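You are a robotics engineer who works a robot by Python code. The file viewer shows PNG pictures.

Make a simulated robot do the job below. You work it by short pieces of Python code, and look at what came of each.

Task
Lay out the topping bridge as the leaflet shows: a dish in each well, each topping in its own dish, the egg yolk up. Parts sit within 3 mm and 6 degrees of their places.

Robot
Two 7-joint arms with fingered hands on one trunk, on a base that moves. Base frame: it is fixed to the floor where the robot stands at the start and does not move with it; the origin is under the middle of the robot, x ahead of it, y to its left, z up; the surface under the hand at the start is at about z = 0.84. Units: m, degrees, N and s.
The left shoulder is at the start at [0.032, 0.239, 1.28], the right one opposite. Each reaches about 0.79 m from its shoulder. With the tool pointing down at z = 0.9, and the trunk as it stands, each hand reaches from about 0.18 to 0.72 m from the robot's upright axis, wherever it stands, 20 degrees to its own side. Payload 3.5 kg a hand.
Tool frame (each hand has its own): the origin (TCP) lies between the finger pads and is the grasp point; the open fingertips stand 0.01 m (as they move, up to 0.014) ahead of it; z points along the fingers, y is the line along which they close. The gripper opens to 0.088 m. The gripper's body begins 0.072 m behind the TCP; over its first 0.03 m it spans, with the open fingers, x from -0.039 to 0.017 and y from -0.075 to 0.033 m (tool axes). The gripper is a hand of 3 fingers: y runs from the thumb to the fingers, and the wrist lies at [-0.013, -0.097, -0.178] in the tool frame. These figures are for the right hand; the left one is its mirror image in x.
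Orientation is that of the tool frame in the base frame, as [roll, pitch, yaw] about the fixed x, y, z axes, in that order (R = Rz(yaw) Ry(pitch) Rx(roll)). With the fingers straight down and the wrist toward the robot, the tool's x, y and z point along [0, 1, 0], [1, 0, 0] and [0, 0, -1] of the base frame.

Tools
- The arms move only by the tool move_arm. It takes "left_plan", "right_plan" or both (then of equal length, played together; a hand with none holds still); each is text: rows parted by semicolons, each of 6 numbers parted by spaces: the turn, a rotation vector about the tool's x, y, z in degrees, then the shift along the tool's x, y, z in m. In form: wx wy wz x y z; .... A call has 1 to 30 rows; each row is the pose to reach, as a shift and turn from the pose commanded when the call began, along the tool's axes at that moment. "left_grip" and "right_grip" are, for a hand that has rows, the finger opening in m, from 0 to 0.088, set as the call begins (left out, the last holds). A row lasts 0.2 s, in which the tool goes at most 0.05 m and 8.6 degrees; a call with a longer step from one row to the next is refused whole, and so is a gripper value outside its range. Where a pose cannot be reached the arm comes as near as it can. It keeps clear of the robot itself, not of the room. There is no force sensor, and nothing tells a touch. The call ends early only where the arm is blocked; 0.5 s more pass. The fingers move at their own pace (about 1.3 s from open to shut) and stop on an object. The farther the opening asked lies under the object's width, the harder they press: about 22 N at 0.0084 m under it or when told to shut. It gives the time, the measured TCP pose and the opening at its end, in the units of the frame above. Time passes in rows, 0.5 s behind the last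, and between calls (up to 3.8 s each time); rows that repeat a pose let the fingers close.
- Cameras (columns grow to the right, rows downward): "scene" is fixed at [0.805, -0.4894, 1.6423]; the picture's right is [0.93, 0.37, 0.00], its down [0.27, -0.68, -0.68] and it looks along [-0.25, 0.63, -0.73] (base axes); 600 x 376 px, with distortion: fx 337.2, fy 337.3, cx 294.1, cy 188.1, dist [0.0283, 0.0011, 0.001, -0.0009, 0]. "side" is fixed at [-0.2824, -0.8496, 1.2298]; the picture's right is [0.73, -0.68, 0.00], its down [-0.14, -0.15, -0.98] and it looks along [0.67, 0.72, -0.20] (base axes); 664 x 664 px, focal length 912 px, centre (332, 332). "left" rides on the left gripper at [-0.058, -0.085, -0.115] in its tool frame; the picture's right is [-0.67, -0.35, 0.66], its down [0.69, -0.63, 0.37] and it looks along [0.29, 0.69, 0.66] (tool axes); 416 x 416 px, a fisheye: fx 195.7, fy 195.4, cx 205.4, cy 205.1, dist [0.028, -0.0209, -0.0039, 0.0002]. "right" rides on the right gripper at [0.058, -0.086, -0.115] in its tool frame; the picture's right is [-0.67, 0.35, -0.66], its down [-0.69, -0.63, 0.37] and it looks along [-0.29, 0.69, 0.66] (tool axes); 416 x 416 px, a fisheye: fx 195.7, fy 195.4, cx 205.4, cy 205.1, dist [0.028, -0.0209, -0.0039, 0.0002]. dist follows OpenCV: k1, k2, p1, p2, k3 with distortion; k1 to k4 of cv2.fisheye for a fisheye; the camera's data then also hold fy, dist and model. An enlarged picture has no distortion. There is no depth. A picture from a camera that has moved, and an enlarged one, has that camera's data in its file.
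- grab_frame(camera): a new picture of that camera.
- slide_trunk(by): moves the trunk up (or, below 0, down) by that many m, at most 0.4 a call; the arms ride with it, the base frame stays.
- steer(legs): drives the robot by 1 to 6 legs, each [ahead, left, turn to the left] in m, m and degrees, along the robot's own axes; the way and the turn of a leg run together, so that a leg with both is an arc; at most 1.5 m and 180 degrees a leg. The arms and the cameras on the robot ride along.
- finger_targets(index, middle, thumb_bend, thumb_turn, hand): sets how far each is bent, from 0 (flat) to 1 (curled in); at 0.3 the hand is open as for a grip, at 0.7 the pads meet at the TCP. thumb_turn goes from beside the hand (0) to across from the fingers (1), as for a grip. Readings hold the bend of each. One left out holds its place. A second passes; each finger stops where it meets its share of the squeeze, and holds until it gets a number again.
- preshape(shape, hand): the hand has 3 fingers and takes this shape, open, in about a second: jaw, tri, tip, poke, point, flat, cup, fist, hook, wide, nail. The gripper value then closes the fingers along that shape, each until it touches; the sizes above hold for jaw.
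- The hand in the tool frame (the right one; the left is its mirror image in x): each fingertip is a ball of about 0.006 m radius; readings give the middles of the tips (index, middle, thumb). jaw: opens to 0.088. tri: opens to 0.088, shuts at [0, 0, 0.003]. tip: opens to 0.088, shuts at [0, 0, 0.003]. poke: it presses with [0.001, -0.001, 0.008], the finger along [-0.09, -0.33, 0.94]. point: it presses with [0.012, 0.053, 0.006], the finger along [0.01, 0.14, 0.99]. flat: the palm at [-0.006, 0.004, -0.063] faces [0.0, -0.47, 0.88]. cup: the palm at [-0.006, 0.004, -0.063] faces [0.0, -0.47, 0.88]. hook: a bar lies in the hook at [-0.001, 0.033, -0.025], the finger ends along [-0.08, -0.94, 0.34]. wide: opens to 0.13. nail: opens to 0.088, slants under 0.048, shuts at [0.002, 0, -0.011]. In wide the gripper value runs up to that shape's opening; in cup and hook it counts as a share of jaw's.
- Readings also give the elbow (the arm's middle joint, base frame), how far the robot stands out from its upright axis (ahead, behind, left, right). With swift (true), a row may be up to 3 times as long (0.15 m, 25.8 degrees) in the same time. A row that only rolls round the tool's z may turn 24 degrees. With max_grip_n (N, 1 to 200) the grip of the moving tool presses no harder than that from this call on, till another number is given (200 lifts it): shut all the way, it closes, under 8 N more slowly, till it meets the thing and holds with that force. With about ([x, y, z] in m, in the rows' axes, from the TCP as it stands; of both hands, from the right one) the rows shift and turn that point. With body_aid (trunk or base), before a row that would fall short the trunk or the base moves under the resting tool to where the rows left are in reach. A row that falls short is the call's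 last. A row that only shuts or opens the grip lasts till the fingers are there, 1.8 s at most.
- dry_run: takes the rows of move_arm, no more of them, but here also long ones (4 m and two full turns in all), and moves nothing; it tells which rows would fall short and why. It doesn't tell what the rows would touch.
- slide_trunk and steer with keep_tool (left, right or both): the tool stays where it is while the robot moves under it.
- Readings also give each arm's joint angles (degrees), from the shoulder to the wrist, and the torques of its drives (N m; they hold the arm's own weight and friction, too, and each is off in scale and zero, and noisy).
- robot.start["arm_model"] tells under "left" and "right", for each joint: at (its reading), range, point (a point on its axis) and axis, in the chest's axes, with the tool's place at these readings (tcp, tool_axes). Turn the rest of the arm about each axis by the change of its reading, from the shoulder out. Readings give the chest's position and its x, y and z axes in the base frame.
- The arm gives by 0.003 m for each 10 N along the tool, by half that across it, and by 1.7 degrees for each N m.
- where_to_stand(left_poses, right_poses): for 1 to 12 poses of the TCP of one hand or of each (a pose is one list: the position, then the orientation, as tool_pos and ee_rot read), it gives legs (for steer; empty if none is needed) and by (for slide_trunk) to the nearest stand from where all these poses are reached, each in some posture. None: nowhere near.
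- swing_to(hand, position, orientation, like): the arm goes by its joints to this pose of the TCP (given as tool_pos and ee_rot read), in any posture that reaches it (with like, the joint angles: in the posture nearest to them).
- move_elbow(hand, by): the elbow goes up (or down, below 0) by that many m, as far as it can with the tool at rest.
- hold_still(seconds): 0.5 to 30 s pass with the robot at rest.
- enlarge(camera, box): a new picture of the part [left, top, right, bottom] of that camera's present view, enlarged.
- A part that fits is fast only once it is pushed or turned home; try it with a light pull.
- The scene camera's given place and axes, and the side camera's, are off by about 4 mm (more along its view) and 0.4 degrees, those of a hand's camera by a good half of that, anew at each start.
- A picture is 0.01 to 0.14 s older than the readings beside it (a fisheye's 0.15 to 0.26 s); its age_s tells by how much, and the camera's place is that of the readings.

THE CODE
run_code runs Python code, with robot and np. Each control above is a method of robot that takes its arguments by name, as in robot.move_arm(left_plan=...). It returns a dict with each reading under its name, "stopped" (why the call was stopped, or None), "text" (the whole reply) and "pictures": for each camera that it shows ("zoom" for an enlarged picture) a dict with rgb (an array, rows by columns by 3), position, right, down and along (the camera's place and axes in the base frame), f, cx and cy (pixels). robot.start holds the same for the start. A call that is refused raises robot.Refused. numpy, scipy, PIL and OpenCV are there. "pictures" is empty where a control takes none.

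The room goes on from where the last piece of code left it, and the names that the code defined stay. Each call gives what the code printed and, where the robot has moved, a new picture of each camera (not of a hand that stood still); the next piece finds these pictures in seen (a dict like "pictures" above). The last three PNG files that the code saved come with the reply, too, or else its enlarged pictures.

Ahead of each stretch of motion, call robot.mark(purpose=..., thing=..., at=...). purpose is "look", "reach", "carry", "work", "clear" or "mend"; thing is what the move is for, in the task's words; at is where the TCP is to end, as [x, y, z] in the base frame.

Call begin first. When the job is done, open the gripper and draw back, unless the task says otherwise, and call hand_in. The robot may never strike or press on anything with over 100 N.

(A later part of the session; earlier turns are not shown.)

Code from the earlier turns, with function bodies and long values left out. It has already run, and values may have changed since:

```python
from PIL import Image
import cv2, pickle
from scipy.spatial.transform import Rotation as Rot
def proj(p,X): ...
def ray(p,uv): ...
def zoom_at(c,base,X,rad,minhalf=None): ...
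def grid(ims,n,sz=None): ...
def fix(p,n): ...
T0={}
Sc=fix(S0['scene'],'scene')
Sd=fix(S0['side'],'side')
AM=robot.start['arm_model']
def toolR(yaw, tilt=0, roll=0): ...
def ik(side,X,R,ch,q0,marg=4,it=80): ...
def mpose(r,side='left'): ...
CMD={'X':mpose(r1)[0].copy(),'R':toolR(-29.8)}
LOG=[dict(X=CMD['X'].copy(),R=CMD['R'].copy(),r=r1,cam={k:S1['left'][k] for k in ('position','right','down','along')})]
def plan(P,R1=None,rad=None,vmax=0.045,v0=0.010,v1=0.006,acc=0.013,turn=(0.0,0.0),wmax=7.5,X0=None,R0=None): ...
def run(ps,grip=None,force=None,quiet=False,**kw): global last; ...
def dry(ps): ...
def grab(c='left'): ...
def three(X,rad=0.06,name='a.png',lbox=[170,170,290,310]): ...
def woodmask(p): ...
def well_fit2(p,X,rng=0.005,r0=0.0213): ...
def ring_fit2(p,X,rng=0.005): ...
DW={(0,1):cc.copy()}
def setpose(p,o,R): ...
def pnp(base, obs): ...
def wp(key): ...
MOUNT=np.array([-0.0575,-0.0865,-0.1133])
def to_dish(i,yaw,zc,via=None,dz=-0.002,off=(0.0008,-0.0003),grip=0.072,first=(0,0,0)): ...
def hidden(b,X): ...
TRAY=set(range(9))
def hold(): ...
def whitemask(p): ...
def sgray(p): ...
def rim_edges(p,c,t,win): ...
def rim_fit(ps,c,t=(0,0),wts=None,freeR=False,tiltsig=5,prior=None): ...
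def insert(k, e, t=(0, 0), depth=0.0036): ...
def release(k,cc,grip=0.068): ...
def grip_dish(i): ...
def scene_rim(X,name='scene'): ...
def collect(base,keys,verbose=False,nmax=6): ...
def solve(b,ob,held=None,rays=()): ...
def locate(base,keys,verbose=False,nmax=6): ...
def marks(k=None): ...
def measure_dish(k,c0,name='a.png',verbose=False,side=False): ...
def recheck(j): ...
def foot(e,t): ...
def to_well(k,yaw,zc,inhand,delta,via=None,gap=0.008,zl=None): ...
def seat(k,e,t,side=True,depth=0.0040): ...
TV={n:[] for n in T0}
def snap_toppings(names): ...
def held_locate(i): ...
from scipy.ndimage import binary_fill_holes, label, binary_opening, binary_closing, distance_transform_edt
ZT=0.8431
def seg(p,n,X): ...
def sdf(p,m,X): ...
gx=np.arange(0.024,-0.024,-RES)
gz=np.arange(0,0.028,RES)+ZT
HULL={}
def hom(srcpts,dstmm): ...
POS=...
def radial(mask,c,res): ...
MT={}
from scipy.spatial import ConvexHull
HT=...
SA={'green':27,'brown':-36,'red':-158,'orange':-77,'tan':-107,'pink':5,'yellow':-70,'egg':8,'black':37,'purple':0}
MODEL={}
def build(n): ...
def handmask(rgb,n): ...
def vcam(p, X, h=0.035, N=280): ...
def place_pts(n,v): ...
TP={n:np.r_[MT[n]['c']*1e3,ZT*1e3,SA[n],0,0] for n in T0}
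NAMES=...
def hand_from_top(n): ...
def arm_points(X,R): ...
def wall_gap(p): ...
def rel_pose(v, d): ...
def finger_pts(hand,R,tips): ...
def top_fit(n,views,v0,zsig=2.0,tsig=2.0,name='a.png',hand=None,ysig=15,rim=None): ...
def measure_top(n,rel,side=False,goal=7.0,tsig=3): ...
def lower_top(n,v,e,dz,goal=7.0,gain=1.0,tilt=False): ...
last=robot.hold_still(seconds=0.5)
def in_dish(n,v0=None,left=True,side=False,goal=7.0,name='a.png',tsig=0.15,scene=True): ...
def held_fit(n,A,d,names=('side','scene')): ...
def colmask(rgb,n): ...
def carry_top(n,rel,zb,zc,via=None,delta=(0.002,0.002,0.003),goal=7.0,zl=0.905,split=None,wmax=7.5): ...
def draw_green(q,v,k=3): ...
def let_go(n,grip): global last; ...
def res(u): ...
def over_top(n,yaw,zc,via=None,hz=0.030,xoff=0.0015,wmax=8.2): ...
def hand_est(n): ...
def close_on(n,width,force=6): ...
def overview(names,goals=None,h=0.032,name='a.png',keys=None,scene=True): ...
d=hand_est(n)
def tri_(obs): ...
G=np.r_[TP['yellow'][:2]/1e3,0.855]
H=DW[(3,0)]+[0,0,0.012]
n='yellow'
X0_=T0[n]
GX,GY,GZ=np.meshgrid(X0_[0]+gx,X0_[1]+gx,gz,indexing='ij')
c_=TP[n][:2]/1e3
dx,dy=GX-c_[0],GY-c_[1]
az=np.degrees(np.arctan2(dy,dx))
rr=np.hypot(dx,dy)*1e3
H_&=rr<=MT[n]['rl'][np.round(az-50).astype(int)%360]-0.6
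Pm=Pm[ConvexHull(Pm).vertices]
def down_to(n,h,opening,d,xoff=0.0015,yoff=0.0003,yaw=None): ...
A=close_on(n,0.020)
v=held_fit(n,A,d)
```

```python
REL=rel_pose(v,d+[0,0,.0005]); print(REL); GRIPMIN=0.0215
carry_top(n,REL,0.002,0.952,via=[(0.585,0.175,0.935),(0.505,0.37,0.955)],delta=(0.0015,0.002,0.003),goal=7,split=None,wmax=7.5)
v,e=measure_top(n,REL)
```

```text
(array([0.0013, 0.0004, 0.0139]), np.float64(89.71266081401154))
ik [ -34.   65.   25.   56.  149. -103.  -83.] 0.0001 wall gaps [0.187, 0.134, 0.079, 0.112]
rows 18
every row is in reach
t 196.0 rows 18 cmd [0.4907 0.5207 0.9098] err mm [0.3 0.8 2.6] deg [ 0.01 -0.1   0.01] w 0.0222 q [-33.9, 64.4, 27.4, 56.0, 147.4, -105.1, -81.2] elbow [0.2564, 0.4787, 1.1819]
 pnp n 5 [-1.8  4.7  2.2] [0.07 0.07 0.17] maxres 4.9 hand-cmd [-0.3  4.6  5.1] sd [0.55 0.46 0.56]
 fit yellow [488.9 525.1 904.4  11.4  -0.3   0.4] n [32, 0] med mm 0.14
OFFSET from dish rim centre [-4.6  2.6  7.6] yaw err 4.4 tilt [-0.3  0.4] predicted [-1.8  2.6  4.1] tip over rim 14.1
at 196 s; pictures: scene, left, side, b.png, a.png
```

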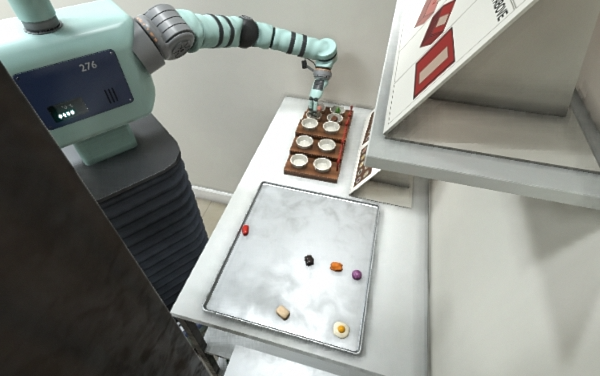

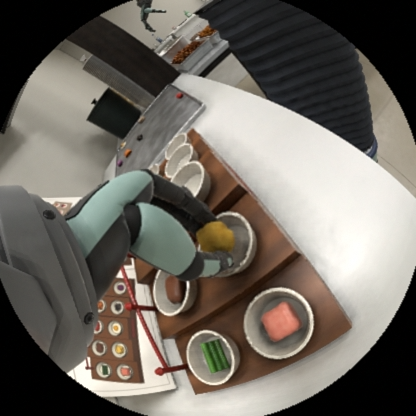

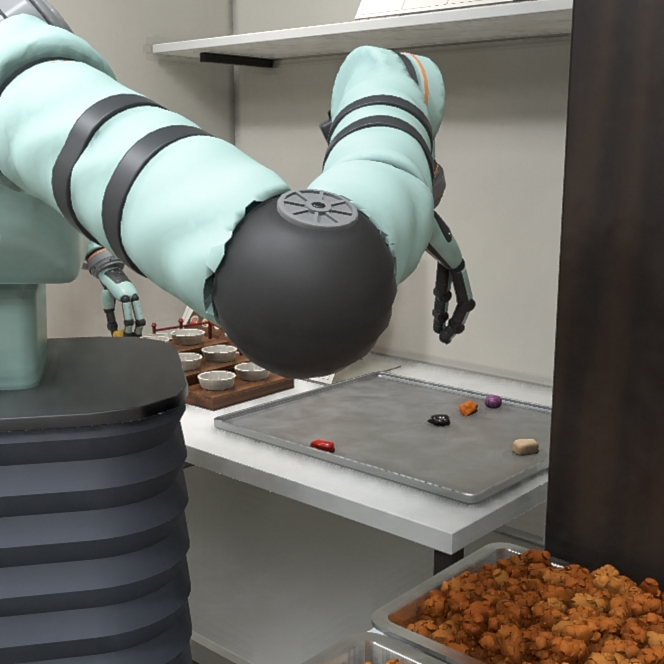

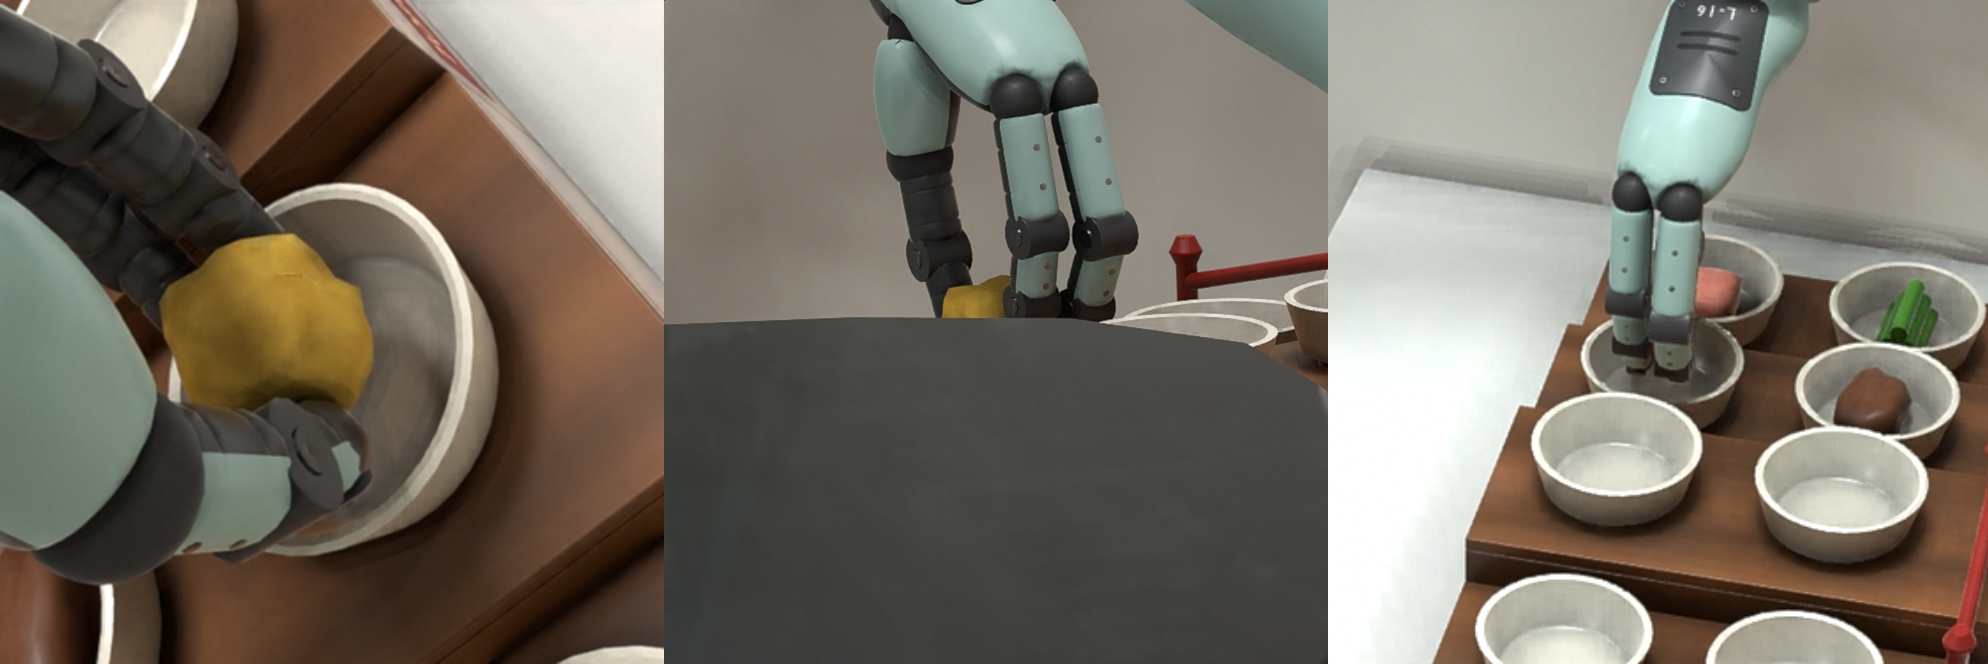

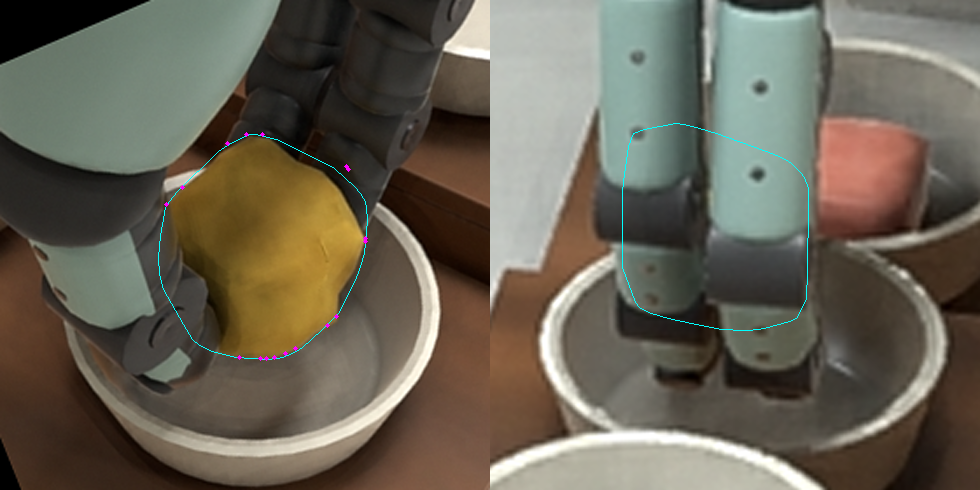

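```python
print(last['left_fingertips'], last['left_bend'])
P=grab(); o,R=locate(P,[('p',j) for j in DW],nmax=4); o,R=locate(P,[('p',j) for j in DW],nmax=7); hand=o-CMD['R']@MOUNT
Xc=v[:3]/1e3+[0,0,0.008]
zl_=setpose(zoom_at('left',P,Xc,0.04),o,R); zs_=fix(zoom_at('side',Sd,Xc,0.04),'side'); zc_=fix(zoom_at('scene',Sc,Xc,0.04),'scene')
tips=hand+np.array(last['left_fingertips'])@CMD['R'].T
ims=[]
for p in (zl_,zs_,zc_):
    q=vcam(p,Xc,0.04,500); im=np.clip(q['rgb']*1.2,0,255).astype(np.uint8).copy()
    for t_ in tips:
        u=proj(q,t_[None])[0]; cv2.circle(im,(int(u[0]),int(u[1])),int(6/q['mm']),(255,0,255),1)
    cv2.polylines(im,[cv2.convexHull(proj(q,place_pts(n,v)).round().astype(np.int32))],True,(0,255,255),1)
    th=np.linspace(0,2*np.pi,60); cv2.polylines(im,[proj(q,DW[POS[n]]+np.c_[0.0264*np.cos(th),0.0264*np.sin(th),0*th]).round().astype(np.int32)],True,(0,255,0),1)
    ims.append(im)
Image.fromarray(np.hstack(ims)).save('a.png')
```

```text
[[-0.0051, 0.0175, 0.0045], [0.0096, 0.0164, 0.0044], [0.0005, -0.019, 0.0019]] [0.6, 0.6, 0.59, 1.0]
 pnp n 4 [-1.9  4.9  2.4] [ 0.02 -0.01  0.04] maxres 4.8 hand-cmd [-0.4  4.7  5.3] sd [0.61 0.57 0.61]
 pnp n 6 [-1.8  4.8  2.2] [0.03 0.09 0.19] maxres 5.0 hand-cmd [-0.3  4.7  5.1] sd [0.56 0.39 0.59]
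at 196 s; pictures: a.png
```

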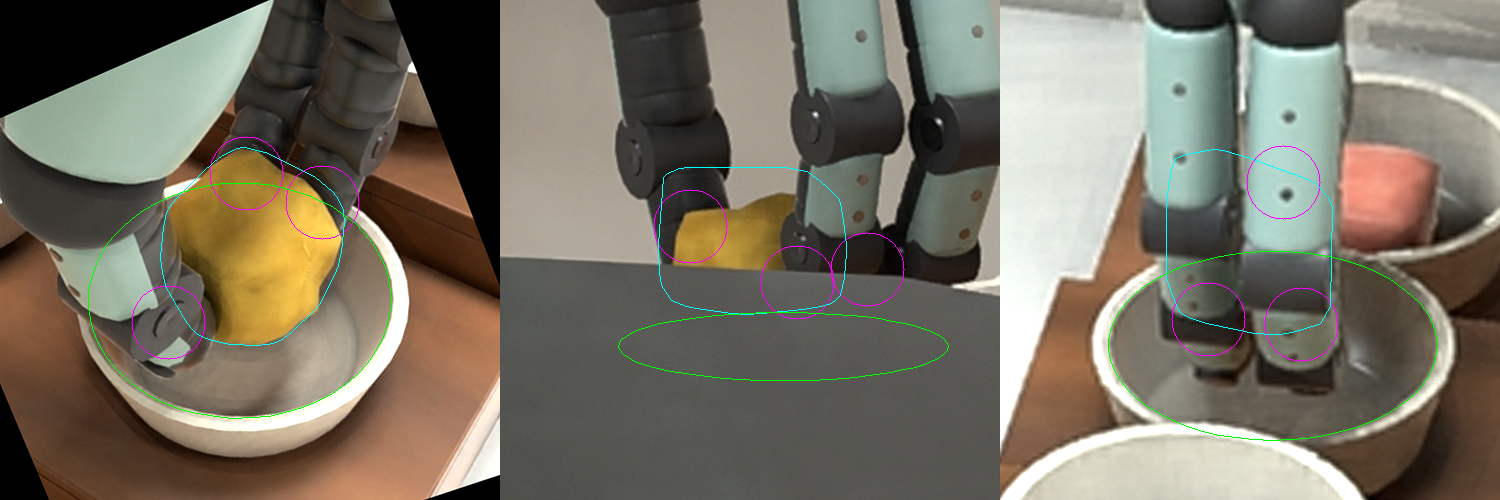

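```python
last=robot.hold_still(seconds=0.5); print(mpose(last)[0]-CMD['X'], last['left_width'], last['left_fingertips'])
def show_hand(n,v,hand=None,name='a.png',h=0.04):
    P=grab(); o,R=locate(P,[('p',j) for j in DW],nmax=6); hand=o-CMD['R']@MOUNT if hand is None else hand
    Xc=v[:3]/1e3+[0,0,0.008]
    Vv=[setpose(zoom_at('left',P,Xc,h),o,R),fix(zoom_at('side',Sd,Xc,h),'side'),fix(zoom_at('scene',Sc,Xc,h),'scene')]
    tips=hand+np.array(last['left_fingertips'])@CMD['R'].T; ims=[]
    for p in Vv:
        q=vcam(p,Xc,h,500); im=np.clip(q['rgb']*1.2,0,255).astype(np.uint8).copy()
        for t_ in tips:
            u=proj(q,t_[None])[0]; cv2.circle(im,(int(u[0]),int(u[1])),int(6/q['mm']),(255,0,255),1)
        cv2.polylines(im,[cv2.convexHull(proj(q,place_pts(n,v)).round().astype(np.int32))],True,(0,255,255),1)
        th=np.linspace(0,2*np.pi,60); cv2.polylines(im,[proj(q,DW[POS[n]]+np.c_[0.0264*np.cos(th),0.0264*np.sin(th),0*th]).round().astype(np.int32)],True,(0,255,0),1)
        ims.append(im)
    Image.fromarray(np.hstack(ims)).save(name); return Vv,hand
v,e=measure_top(n,REL,side=True)
Vv,hand=show_hand(n,v,name='c.png')
```

```text
[0.0003 0.0011 0.0024] 0.0229 [[-0.0051, 0.0175, 0.0045], [0.0093, 0.016, 0.0029], [0.0005, -0.019, 0.0019]]
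 pnp n 5 [-1.4  3.7 -0.3] [ 0.13 -0.01  0.13] maxres 4.9 hand-cmd [0.2 3.7 2.6] sd [0.57 0.49 0.53]
 fit yellow [491.  522.5 899.1  14.3  -1.8  -0.9] n [33, 0, 33] med mm 0.48
OFFSET from dish rim centre [-2.5  0.   2.2] yaw err 7.3 tilt [-1.8 -0.9] predicted [-1.3  1.7  1.6] tip over rim 11.5
 pnp n 6 [-1.3  3.7 -0.3] [ 0.12 -0.02  0.14] maxres 5.1 hand-cmd [0.3 3.7 2.6] sd [0.57 0.37 0.54]
at 197 s; pictures: scene, side, b.png, a.png, c.png
```

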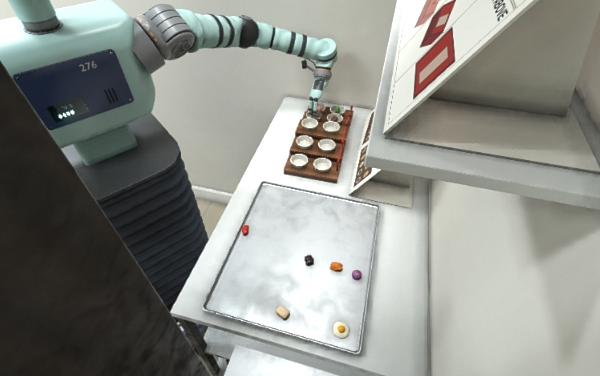

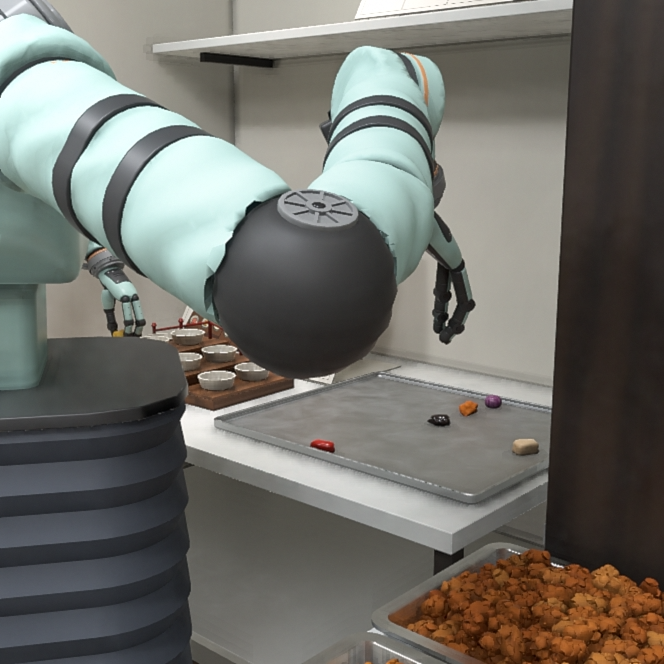

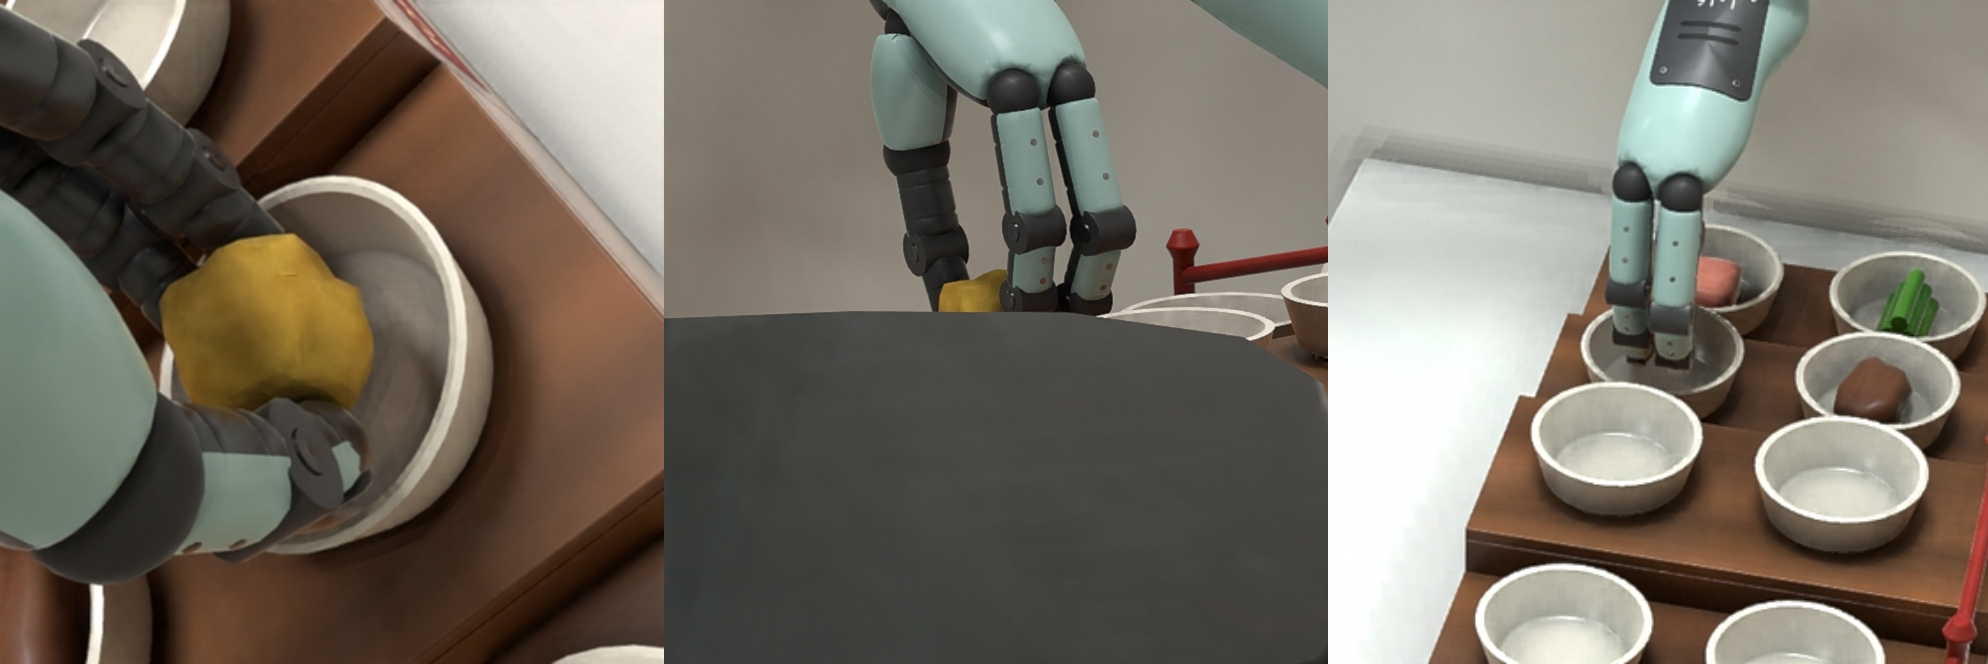

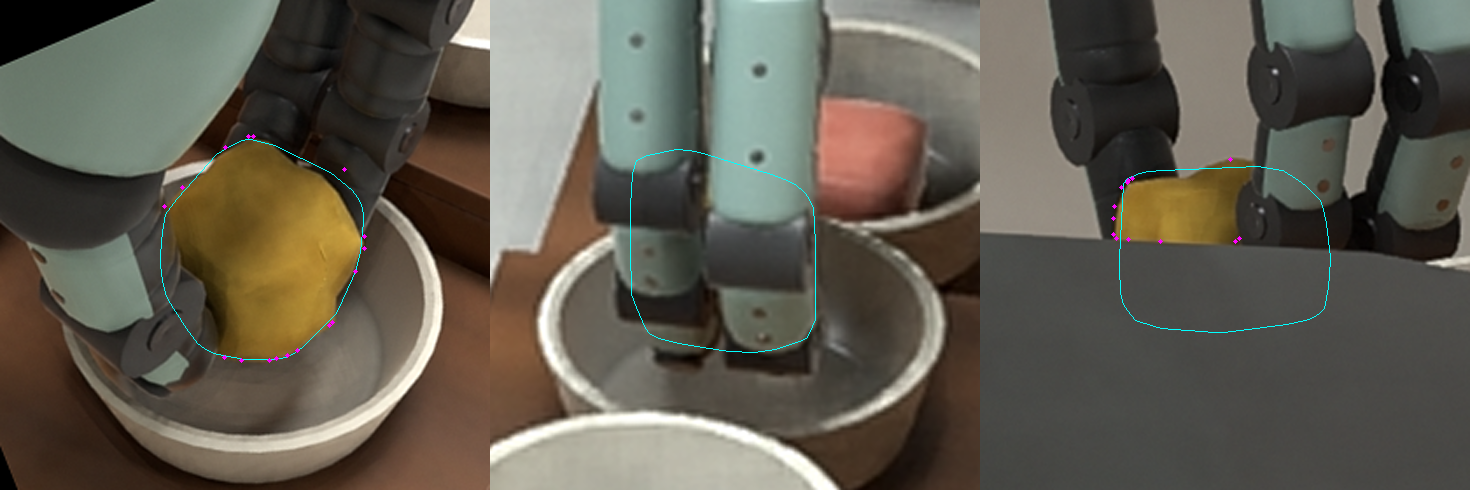

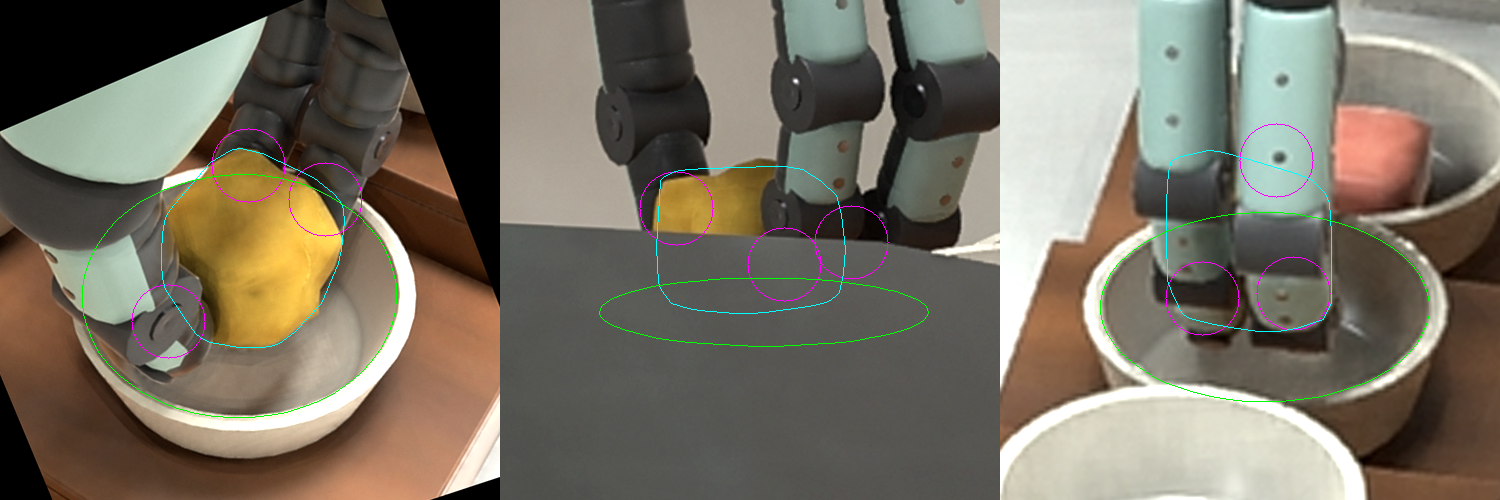

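```python
v[3]=10.0; e[:2]=[-2.3,0.4]
lower_top(n,v,e,0.007)
Vv,hand=show_hand(n,np.r_[v[:3]-[e[0],e[1],7],7,v[4:]],name='c.png'); print('tip over rim',(hand[2]-0.004-DW[POS[n]][2])*1e3,(hand-DW[POS[n]])*1e3)
```

```text
t 197.9 rows 3 cmd [0.493  0.5203 0.9028] err mm [-0.1  1.8  2.4] deg [-0.11  0.19 -0.19] w 0.0229 q [-30.7, 64.7, 25.3, 53.0, 147.3, -108.1, -83.2] elbow [0.2689, 0.4739, 1.1741]
 dtorque [ 0.3 -0.1 -0.1  0.1 -0.   0.  -0. ]
 pnp n 6 [-2.2  2.2  0.3] [ 0.24 -0.    0.46] maxres 5.4 hand-cmd [-0.   3.7  3.5] sd [0.62 0.41 0.5 ]
tip over rim 5.398178384533603 [-0.5266  1.5368  9.3982]
at 198 s; pictures: scene, left, side, c.png
```

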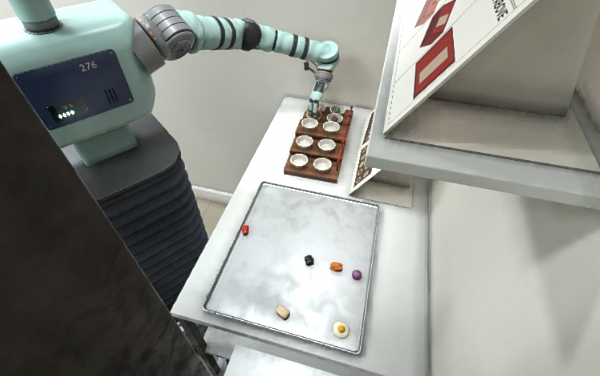

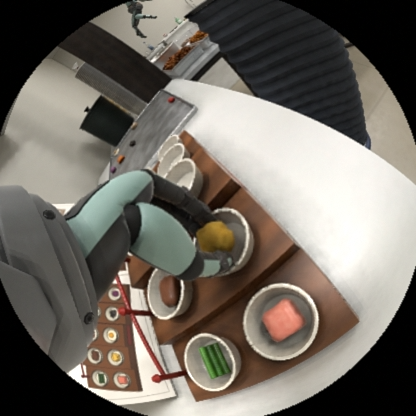

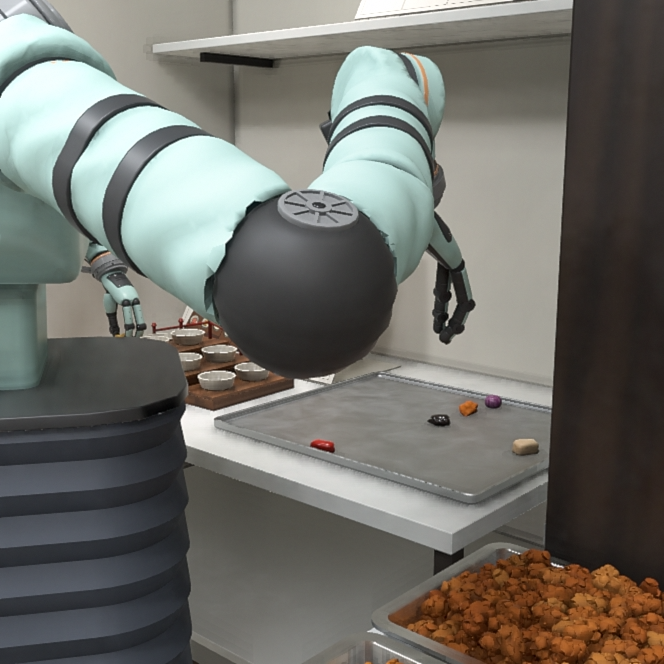

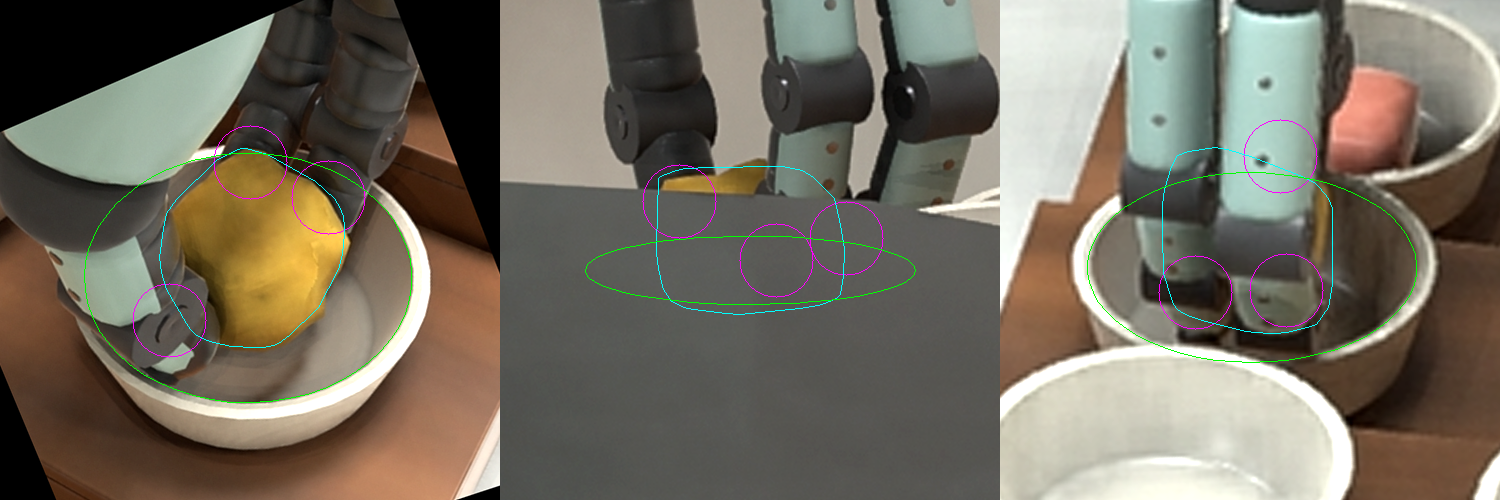

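```python
let_go(n,0.031)
o,R=overview(['yellow','brown','pink','green'])
```

```text
t 199.4 rows 2 cmd [0.493  0.5203 0.9028] err mm [0.  0.1 3.4] deg [-0.11  0.19 -0.19] w 0.0316 q [-30.8, 64.8, 25.4, 53.1, 147.4, -108.1, -83.1] elbow [0.2681, 0.4722, 1.1771]
 tips [[-0.0062, 0.0207, 0.0034], [0.0079, 0.0197, 0.0031], [-0.0018, -0.0219, 0.0019]]
 pnp n 6 [-1.8  1.8 -0.5] [0.09 0.01 0.17] maxres 4.8 hand-cmd [0.1 3.2 4. ] sd [0.53 0.36 0.52]
at 199 s; pictures: scene, left, side, a.png
```

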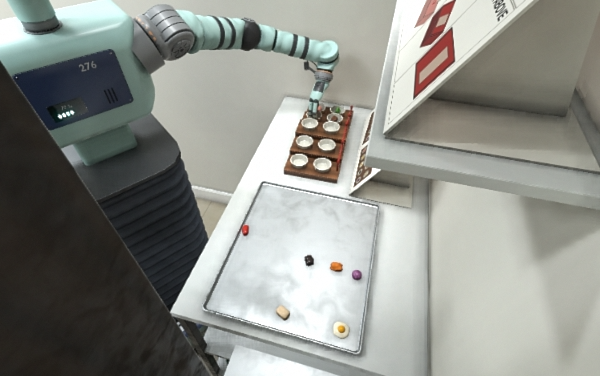

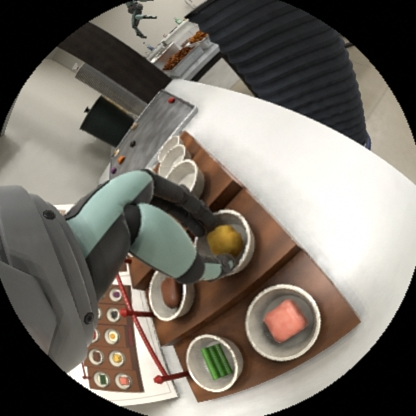

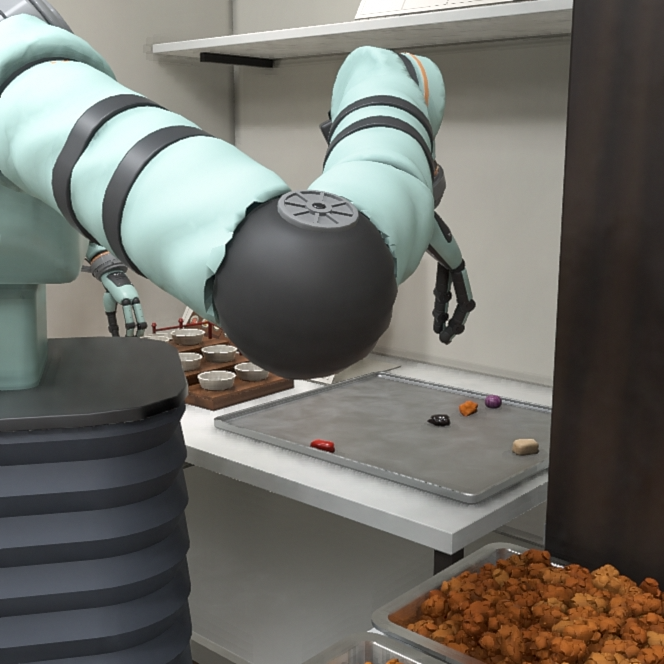

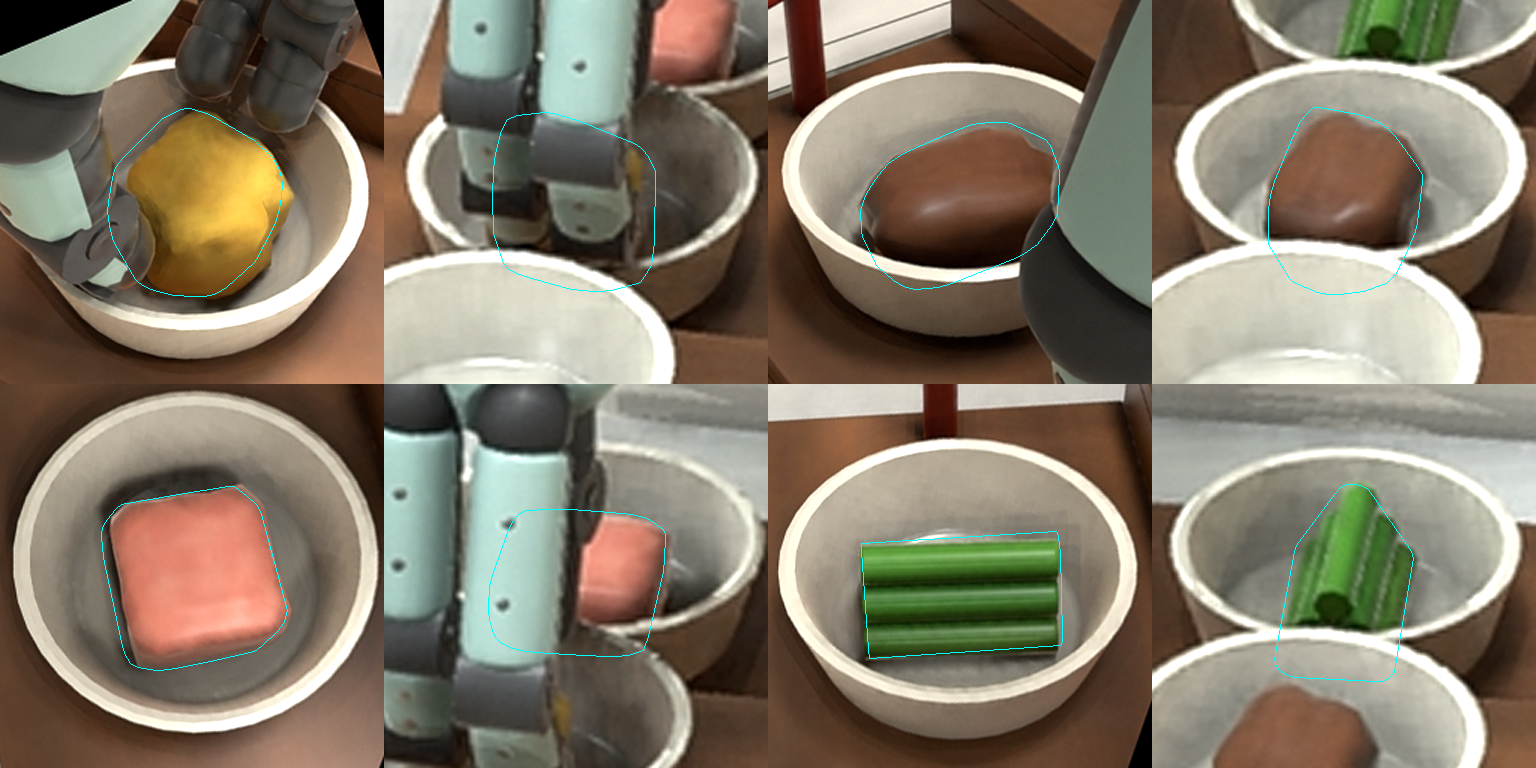

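```python
vy=in_dish('yellow',scene=False)
G=np.r_[TP['red'][:2]/1e3,0.853]; H=DW[(2,1)]+[0,0,0.012]
for y1 in (97,-83):
    mid=(-68+y1)/2
    ps=[(CMD['X']+[0,0,0.05],CMD['R']),(np.array([0.49,0.2,0.95]),toolR(-75)),(G+[0,0,0.03],toolR(-68)),(G,toolR(-68)),(G+[0,0,0.05],toolR(-68)),(np.array([0.52,0.2,0.945]),toolR(mid)),(H+[0,0,0.04],toolR(y1)),(H,toolR(y1))]
    print(y1,dry(ps))
q,e_,p=arm_points(G,toolR(-68)); print(q.round(),e_)
for y1 in (97,-83):
    q,e_,p=arm_points(H,toolR(y1)); print(y1,q.round(),e_,wall_gap(p))
X=np.r_[TP['red'][:2]/1e3,0.85]; ims=[]
for p in list(TV['red'])+[fix(zoom_at('side',Sd,X,0.04),'side'),fix(zoom_at('scene',Sc,X,0.04),'scene')]:
    q=vcam(p,X,0.035,384); o=q['position']-X
    im=np.clip(q['rgb']*1.25,0,255).astype(np.uint8).copy()
    cv2.polylines(im,[cv2.convexHull(proj(q,place_pts('red',TP['red'])).round().astype(np.int32))],True,(0,255,255),1)
    cv2.putText(im,f"az {np.degrees(np.arctan2(o[1],o[0])):.0f} el {np.degrees(np.arctan2(o[2],np.hypot(o[0],o[1]))):.0f} d {np.linalg.norm(o):.2f}",(5,20),0,0.6,(0,0,255),1)
    ims.append(im)
Image.fromarray(grid(ims,3)).save('b.png')
```

```text
pnp n 5 [-1.9  1.4 -0.6] [0.21 0.02 0.21] maxres 4.9 hand-cmd [0.1 2.8 3.9] sd [0.57 0.58 0.53]
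 fit yellow [492.  517.4 881.5  26.1  -0.   -0. ] n [27] med mm 0.36
LANDED yellow [ -1.5  -5.  -15.3] vs well [-1.1 -5.9] yaw err 19.1 tilt [-0. -0.]
97 left hand would fall short: row 7, 8 (row 7: joint 6, 7 at its end (1 is at the shoulder); short by 0.008 m and 7.0 degrees; another posture of the arm reaches the last pose; with body_aid the robot looks for a place from which the rows are in reach)
left fingertips at the last pose, as now bent (base frame): [[0.583, 0.477, 0.926], [0.568, 0.474, 0.926], [0.583, 0.434, 0.927]]
-83 every row is in reach
[ -2.  34. -22. 116.  55. -72.  12.] 8.10558601746836e-05
97 [ -11.   59.   11.   98.   97. -160. -168.] 0.044672257895607526 [0.243, 0.276, 0.389, 0.352]
-83 [ -17.   69.   17.   56.  143. -102.  -72.] 6.521592015955662e-06 [0.216, 0.178, 0.157, 0.19]
at 199 s; pictures: scene, side, a.png, b.png
```

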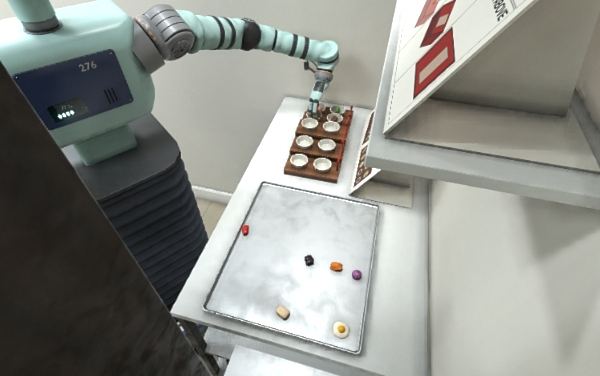

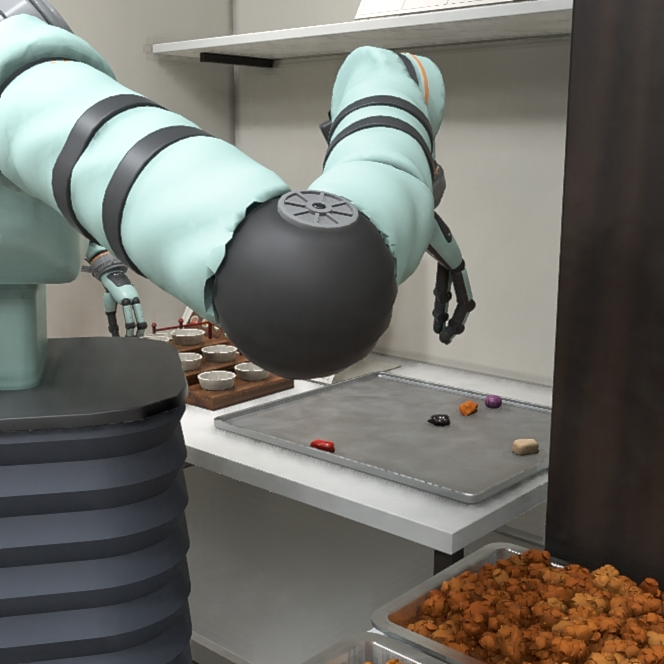

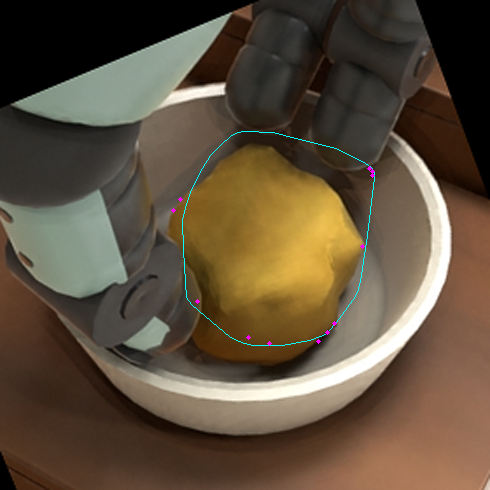

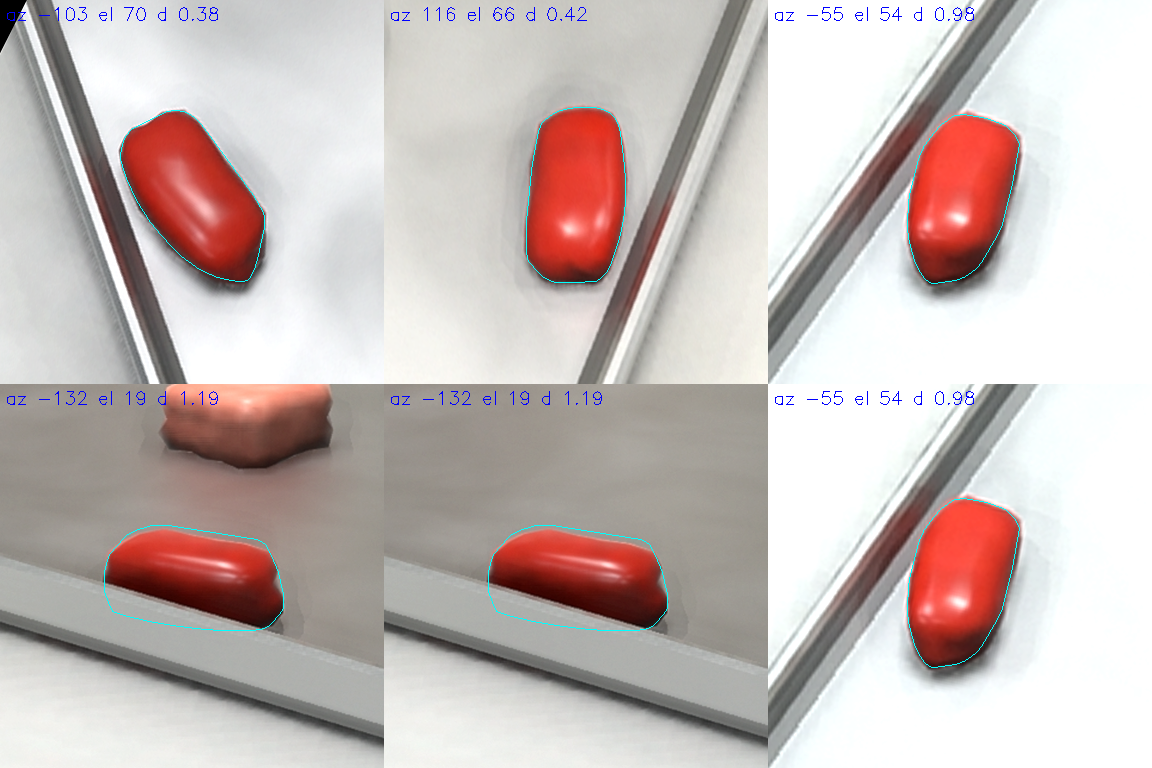

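```python
P=grab(); o,R=locate(P,[('p',j) for j in DW],nmax=6); Xc=DW[(3,0)]-[0,0,0.006]
zy=setpose(zoom_at('left',P,Xc,0.035),o,R); q=vcam(zy,Xc,0.028,448)
hsv=cv2.cvtColor(q['rgb'],cv2.COLOR_RGB2HSV)
for u in [(224,224),(224,330),(150,200),(330,140),(400,100),(320,230),(220,360)]: print(u,q['rgb'][u[1],u[0]],hsv[u[1],u[0]])
m=(hsv[...,1]>170)&(hsv[...,0]>=14)&(hsv[...,0]<=28)
Image.fromarray(np.hstack([q['rgb'],np.dstack([m*255]*3).astype(np.uint8)])).save('a.png')
```

```text
 pnp n 6 [-1.8  1.9 -0.6] [0.08 0.02 0.16] maxres 4.9 hand-cmd [0.2 3.2 3.9] sd [0.53 0.37 0.54]
(224, 224) [149 113  41] [ 20 185 149]
(224, 330) [90 59 16] [ 17 210  90]
(150, 200) [118  86  28] [ 19 195 118]
(330, 140) [40 27 17] [ 13 147  40]
(400, 100) [129 118 104] [ 17  49 129]
(320, 230) [203 158  61] [ 20 178 203]
(220, 360) [60 55 47] [18 55 60]
at 199 s; pictures: a.png
```

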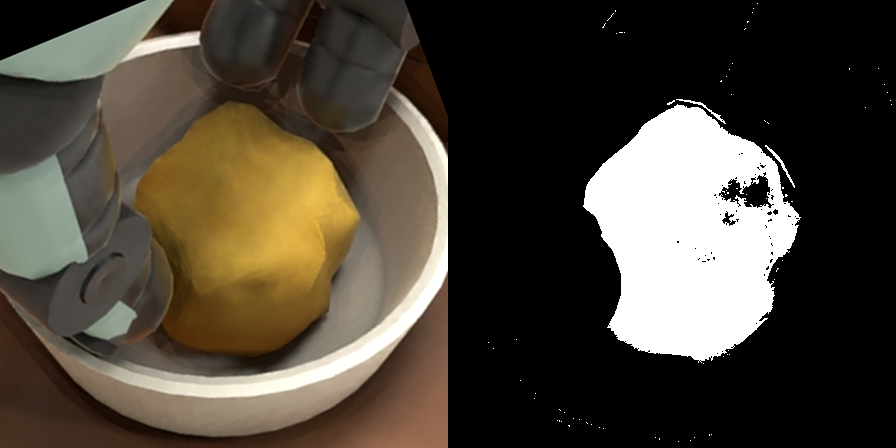

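```python
_cm3=colmask
def colmask(rgb,n):
    if n=='yellow':
        h=cv2.cvtColor(cv2.GaussianBlur(rgb,(0,0),0.8),cv2.COLOR_RGB2HSV); return binary_fill_holes((h[...,1]>150)&(h[...,0]>=15)&(h[...,0]<=28)&(h[...,2]>50))
    return _cm3(rgb,n)
vy=in_dish('yellow',scene=False)
# feature check: horn and corner seen from here, at their known heights
zf0=DW[(3,0)][2]-0.0153
for nm,uv,hh,loc_ in (('horn',(236,102),0.0165,(15,-1.3)),('cornerA',(359,217),0.0102,(-0.7,-14.4))):
    dd=ray(q,np.array([uv],float))[0]; p=q['position']+dd*(zf0+hh-q['position'][2])/dd[2]
    ex=Rot.from_euler('z',-43,degrees=True).apply(np.r_[loc_,0])[:2]
    print(nm,((p-DW[(3,0)])[:2]*1e3).round(1),'expected',ex.round(1))
```

```text
pnp n 5 [-1.8  1.4 -0.7] [0.2  0.03 0.21] maxres 4.9 hand-cmd [0.2 2.8 3.8] sd [0.56 0.57 0.53]
 fit yellow [491.8 521.7 881.5   3.7  -0.    0. ] n [39] med mm 0.34
LANDED yellow [ -1.7  -0.8 -15.3] vs well [-1.2 -1.7] yaw err -3.3 tilt [-0.  0.]
horn [  7.5 -12.2] expected [ 10.1 -11.2]
cornerA [-13.1 -10.6] expected [-10.3 -10.1]
at 199 s; pictures: a.png
```

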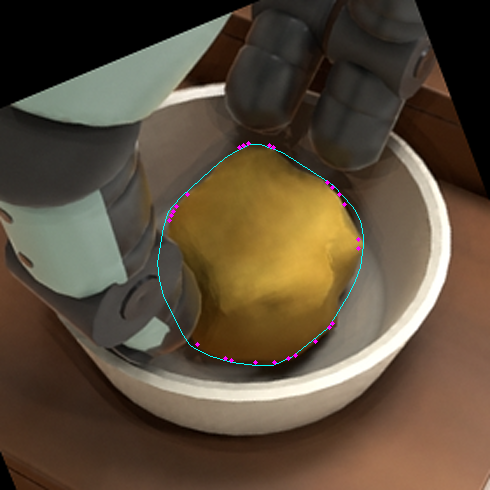

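```python
G=np.r_[TP['red'][:2]/1e3,0.853]; H=DW[(2,1)]+[0,0,0.012]
pre=[(CMD['X']+[0,0,0.05],CMD['R']),(np.array([0.49,0.2,0.95]),toolR(-75)),(G+[0,0,0.03],toolR(-68)),(G,toolR(-68)),(G+[0,0,0.05],toolR(-68))]
for nm,mid in {'a':[((0.52,0.2,0.945),-20),((0.55,0.38,0.96),40)],'b':[((0.54,0.1,0.93),10),((0.56,0.3,0.96),60)],'c':[((0.56,0.15,0.94),-30),((0.57,0.35,0.96),20)],'d':[((0.58,0.1,0.93),-10),((0.58,0.25,0.96),45),((0.57,0.38,0.96),75)]}.items():
    for y1 in (97,92):
        ps=pre+[(np.array(x),toolR(y)) for x,y in mid]+[(H+[0,0,0.035],toolR(y1)),(H,toolR(y1))]
        print(nm,y1,dry(ps)[:220])
cp=np.array(last['chest position']); cR=np.array(last['chest axes']).T
for q0 in ([-21,59,24,70,57,-98,126],[-17.5,33,37.7,105.7,41.5,-102,84.6],[0,10,60,100,20,-120,130],[-10,70,10,90,70,-130,150]):
    out=ik('left',H,toolR(97),(cp,cR),np.array(q0,float)); print(np.round(out[0]),out[1])
```

```text
a 97 left hand would fall short: row 8, 9 (row 8: joint 6, 7 at its end (1 is at the shoulder); short by 0.003 m and 9.0 degrees; another posture of the arm reaches the last pose; with body_aid the robot looks for a place fro
a 92 every row is in reach
b 97 left hand would fall short: row 8, 9 (row 8: joint 6, 7 at its end (1 is at the shoulder); short by 0.005 m and 8.0 degrees; another posture of the arm reaches the last pose; with body_aid the robot looks for a place fro
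b 92 every row is in reach
c 97 left hand would fall short: row 8, 9 (row 8: joint 6, 7 at its end (1 is at the shoulder); short by 0.004 m and 9.0 degrees; another posture of the arm reaches the last pose; with body_aid the robot looks for a place fro
c 92 every row is in reach
d 97 left hand would fall short: row 9, 10 (row 9: joint 6, 7 at its end (1 is at the shoulder); short by 0.003 m and 9.0 degrees; another posture of the arm reaches the last pose; with body_aid the robot looks for a place fr
d 92 every row is in reach
[ -12.   51.   20.   95.   72. -140.  161.] 8.485385390211068e-05
[   6.   24.   47.   96.   27. -136.  122.] 3.823549875763233e-05
[   8.   21.   50.   96.   21. -133.  116.] 6.560461063308828e-06
[ -15.   59.   14.   94.   77. -133.  165.] 1.679500893853042e-05
at 199 s; pictures: scene, side
```

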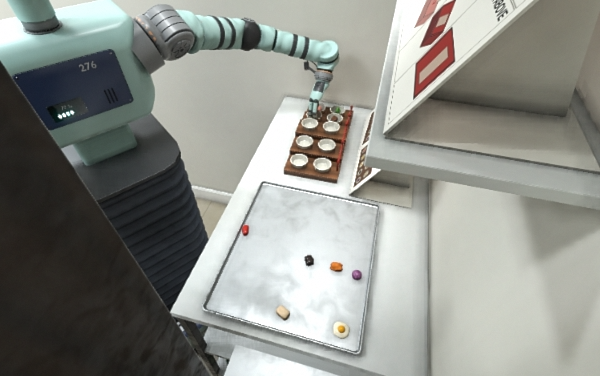

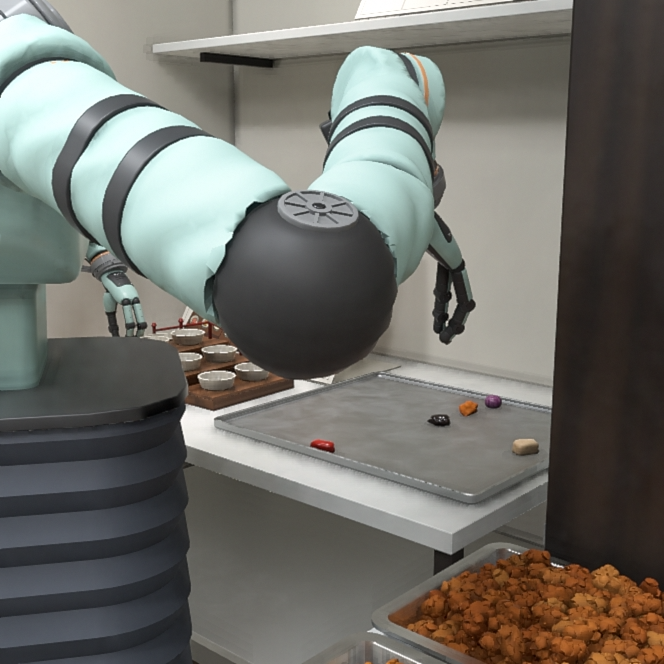

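```python
print(TRAY if not callable(TRAY) else '')
X=np.r_[TP['red'][:2]/1e3,ZT]
VR=list(TV['red'])[:3]
def ortho2(p,X,z,h=0.045,N=450,az=112):
    u=np.array([np.cos(np.radians(az)),np.sin(np.radians(az)),0]); r_=np.array([u[1],-u[0],0])
    g=(np.arange(N)-N/2)*2*h/N; A_,B_=np.meshgrid(g,g); P_=np.r_[X[:2],z]+A_[...,None]*r_-B_[...,None]*u
    uv=proj(p,P_.reshape(-1,3)).astype(np.float32); return cv2.remap(p['rgb'],uv[:,0].reshape(N,N),uv[:,1].reshape(N,N),cv2.INTER_CUBIC)
ims=[]
for z in (ZT,ZT+0.009):
    for p in VR:
        im=ortho2(p,X,z).copy(); cv2.line(im,(225,0),(225,450),(0,255,0),1)
        for k_ in range(-40,41,10): cv2.line(im,(222,225+k_*5),(228,225+k_*5),(0,255,0),1); cv2.line(im,(225+k_*5,222),(225+k_*5,228),(0,255,0),1)
        ims.append(im)
Image.fromarray(grid(ims,3)).save('a.png')
print((MODEL['red'].min(0)*1e3).round(1),(MODEL['red'].max(0)*1e3).round(1))
```

```text
set()
[ -8.6 -16.8   0. ] [ 9.  18.7 13.2]
at 199 s; pictures: a.png
```

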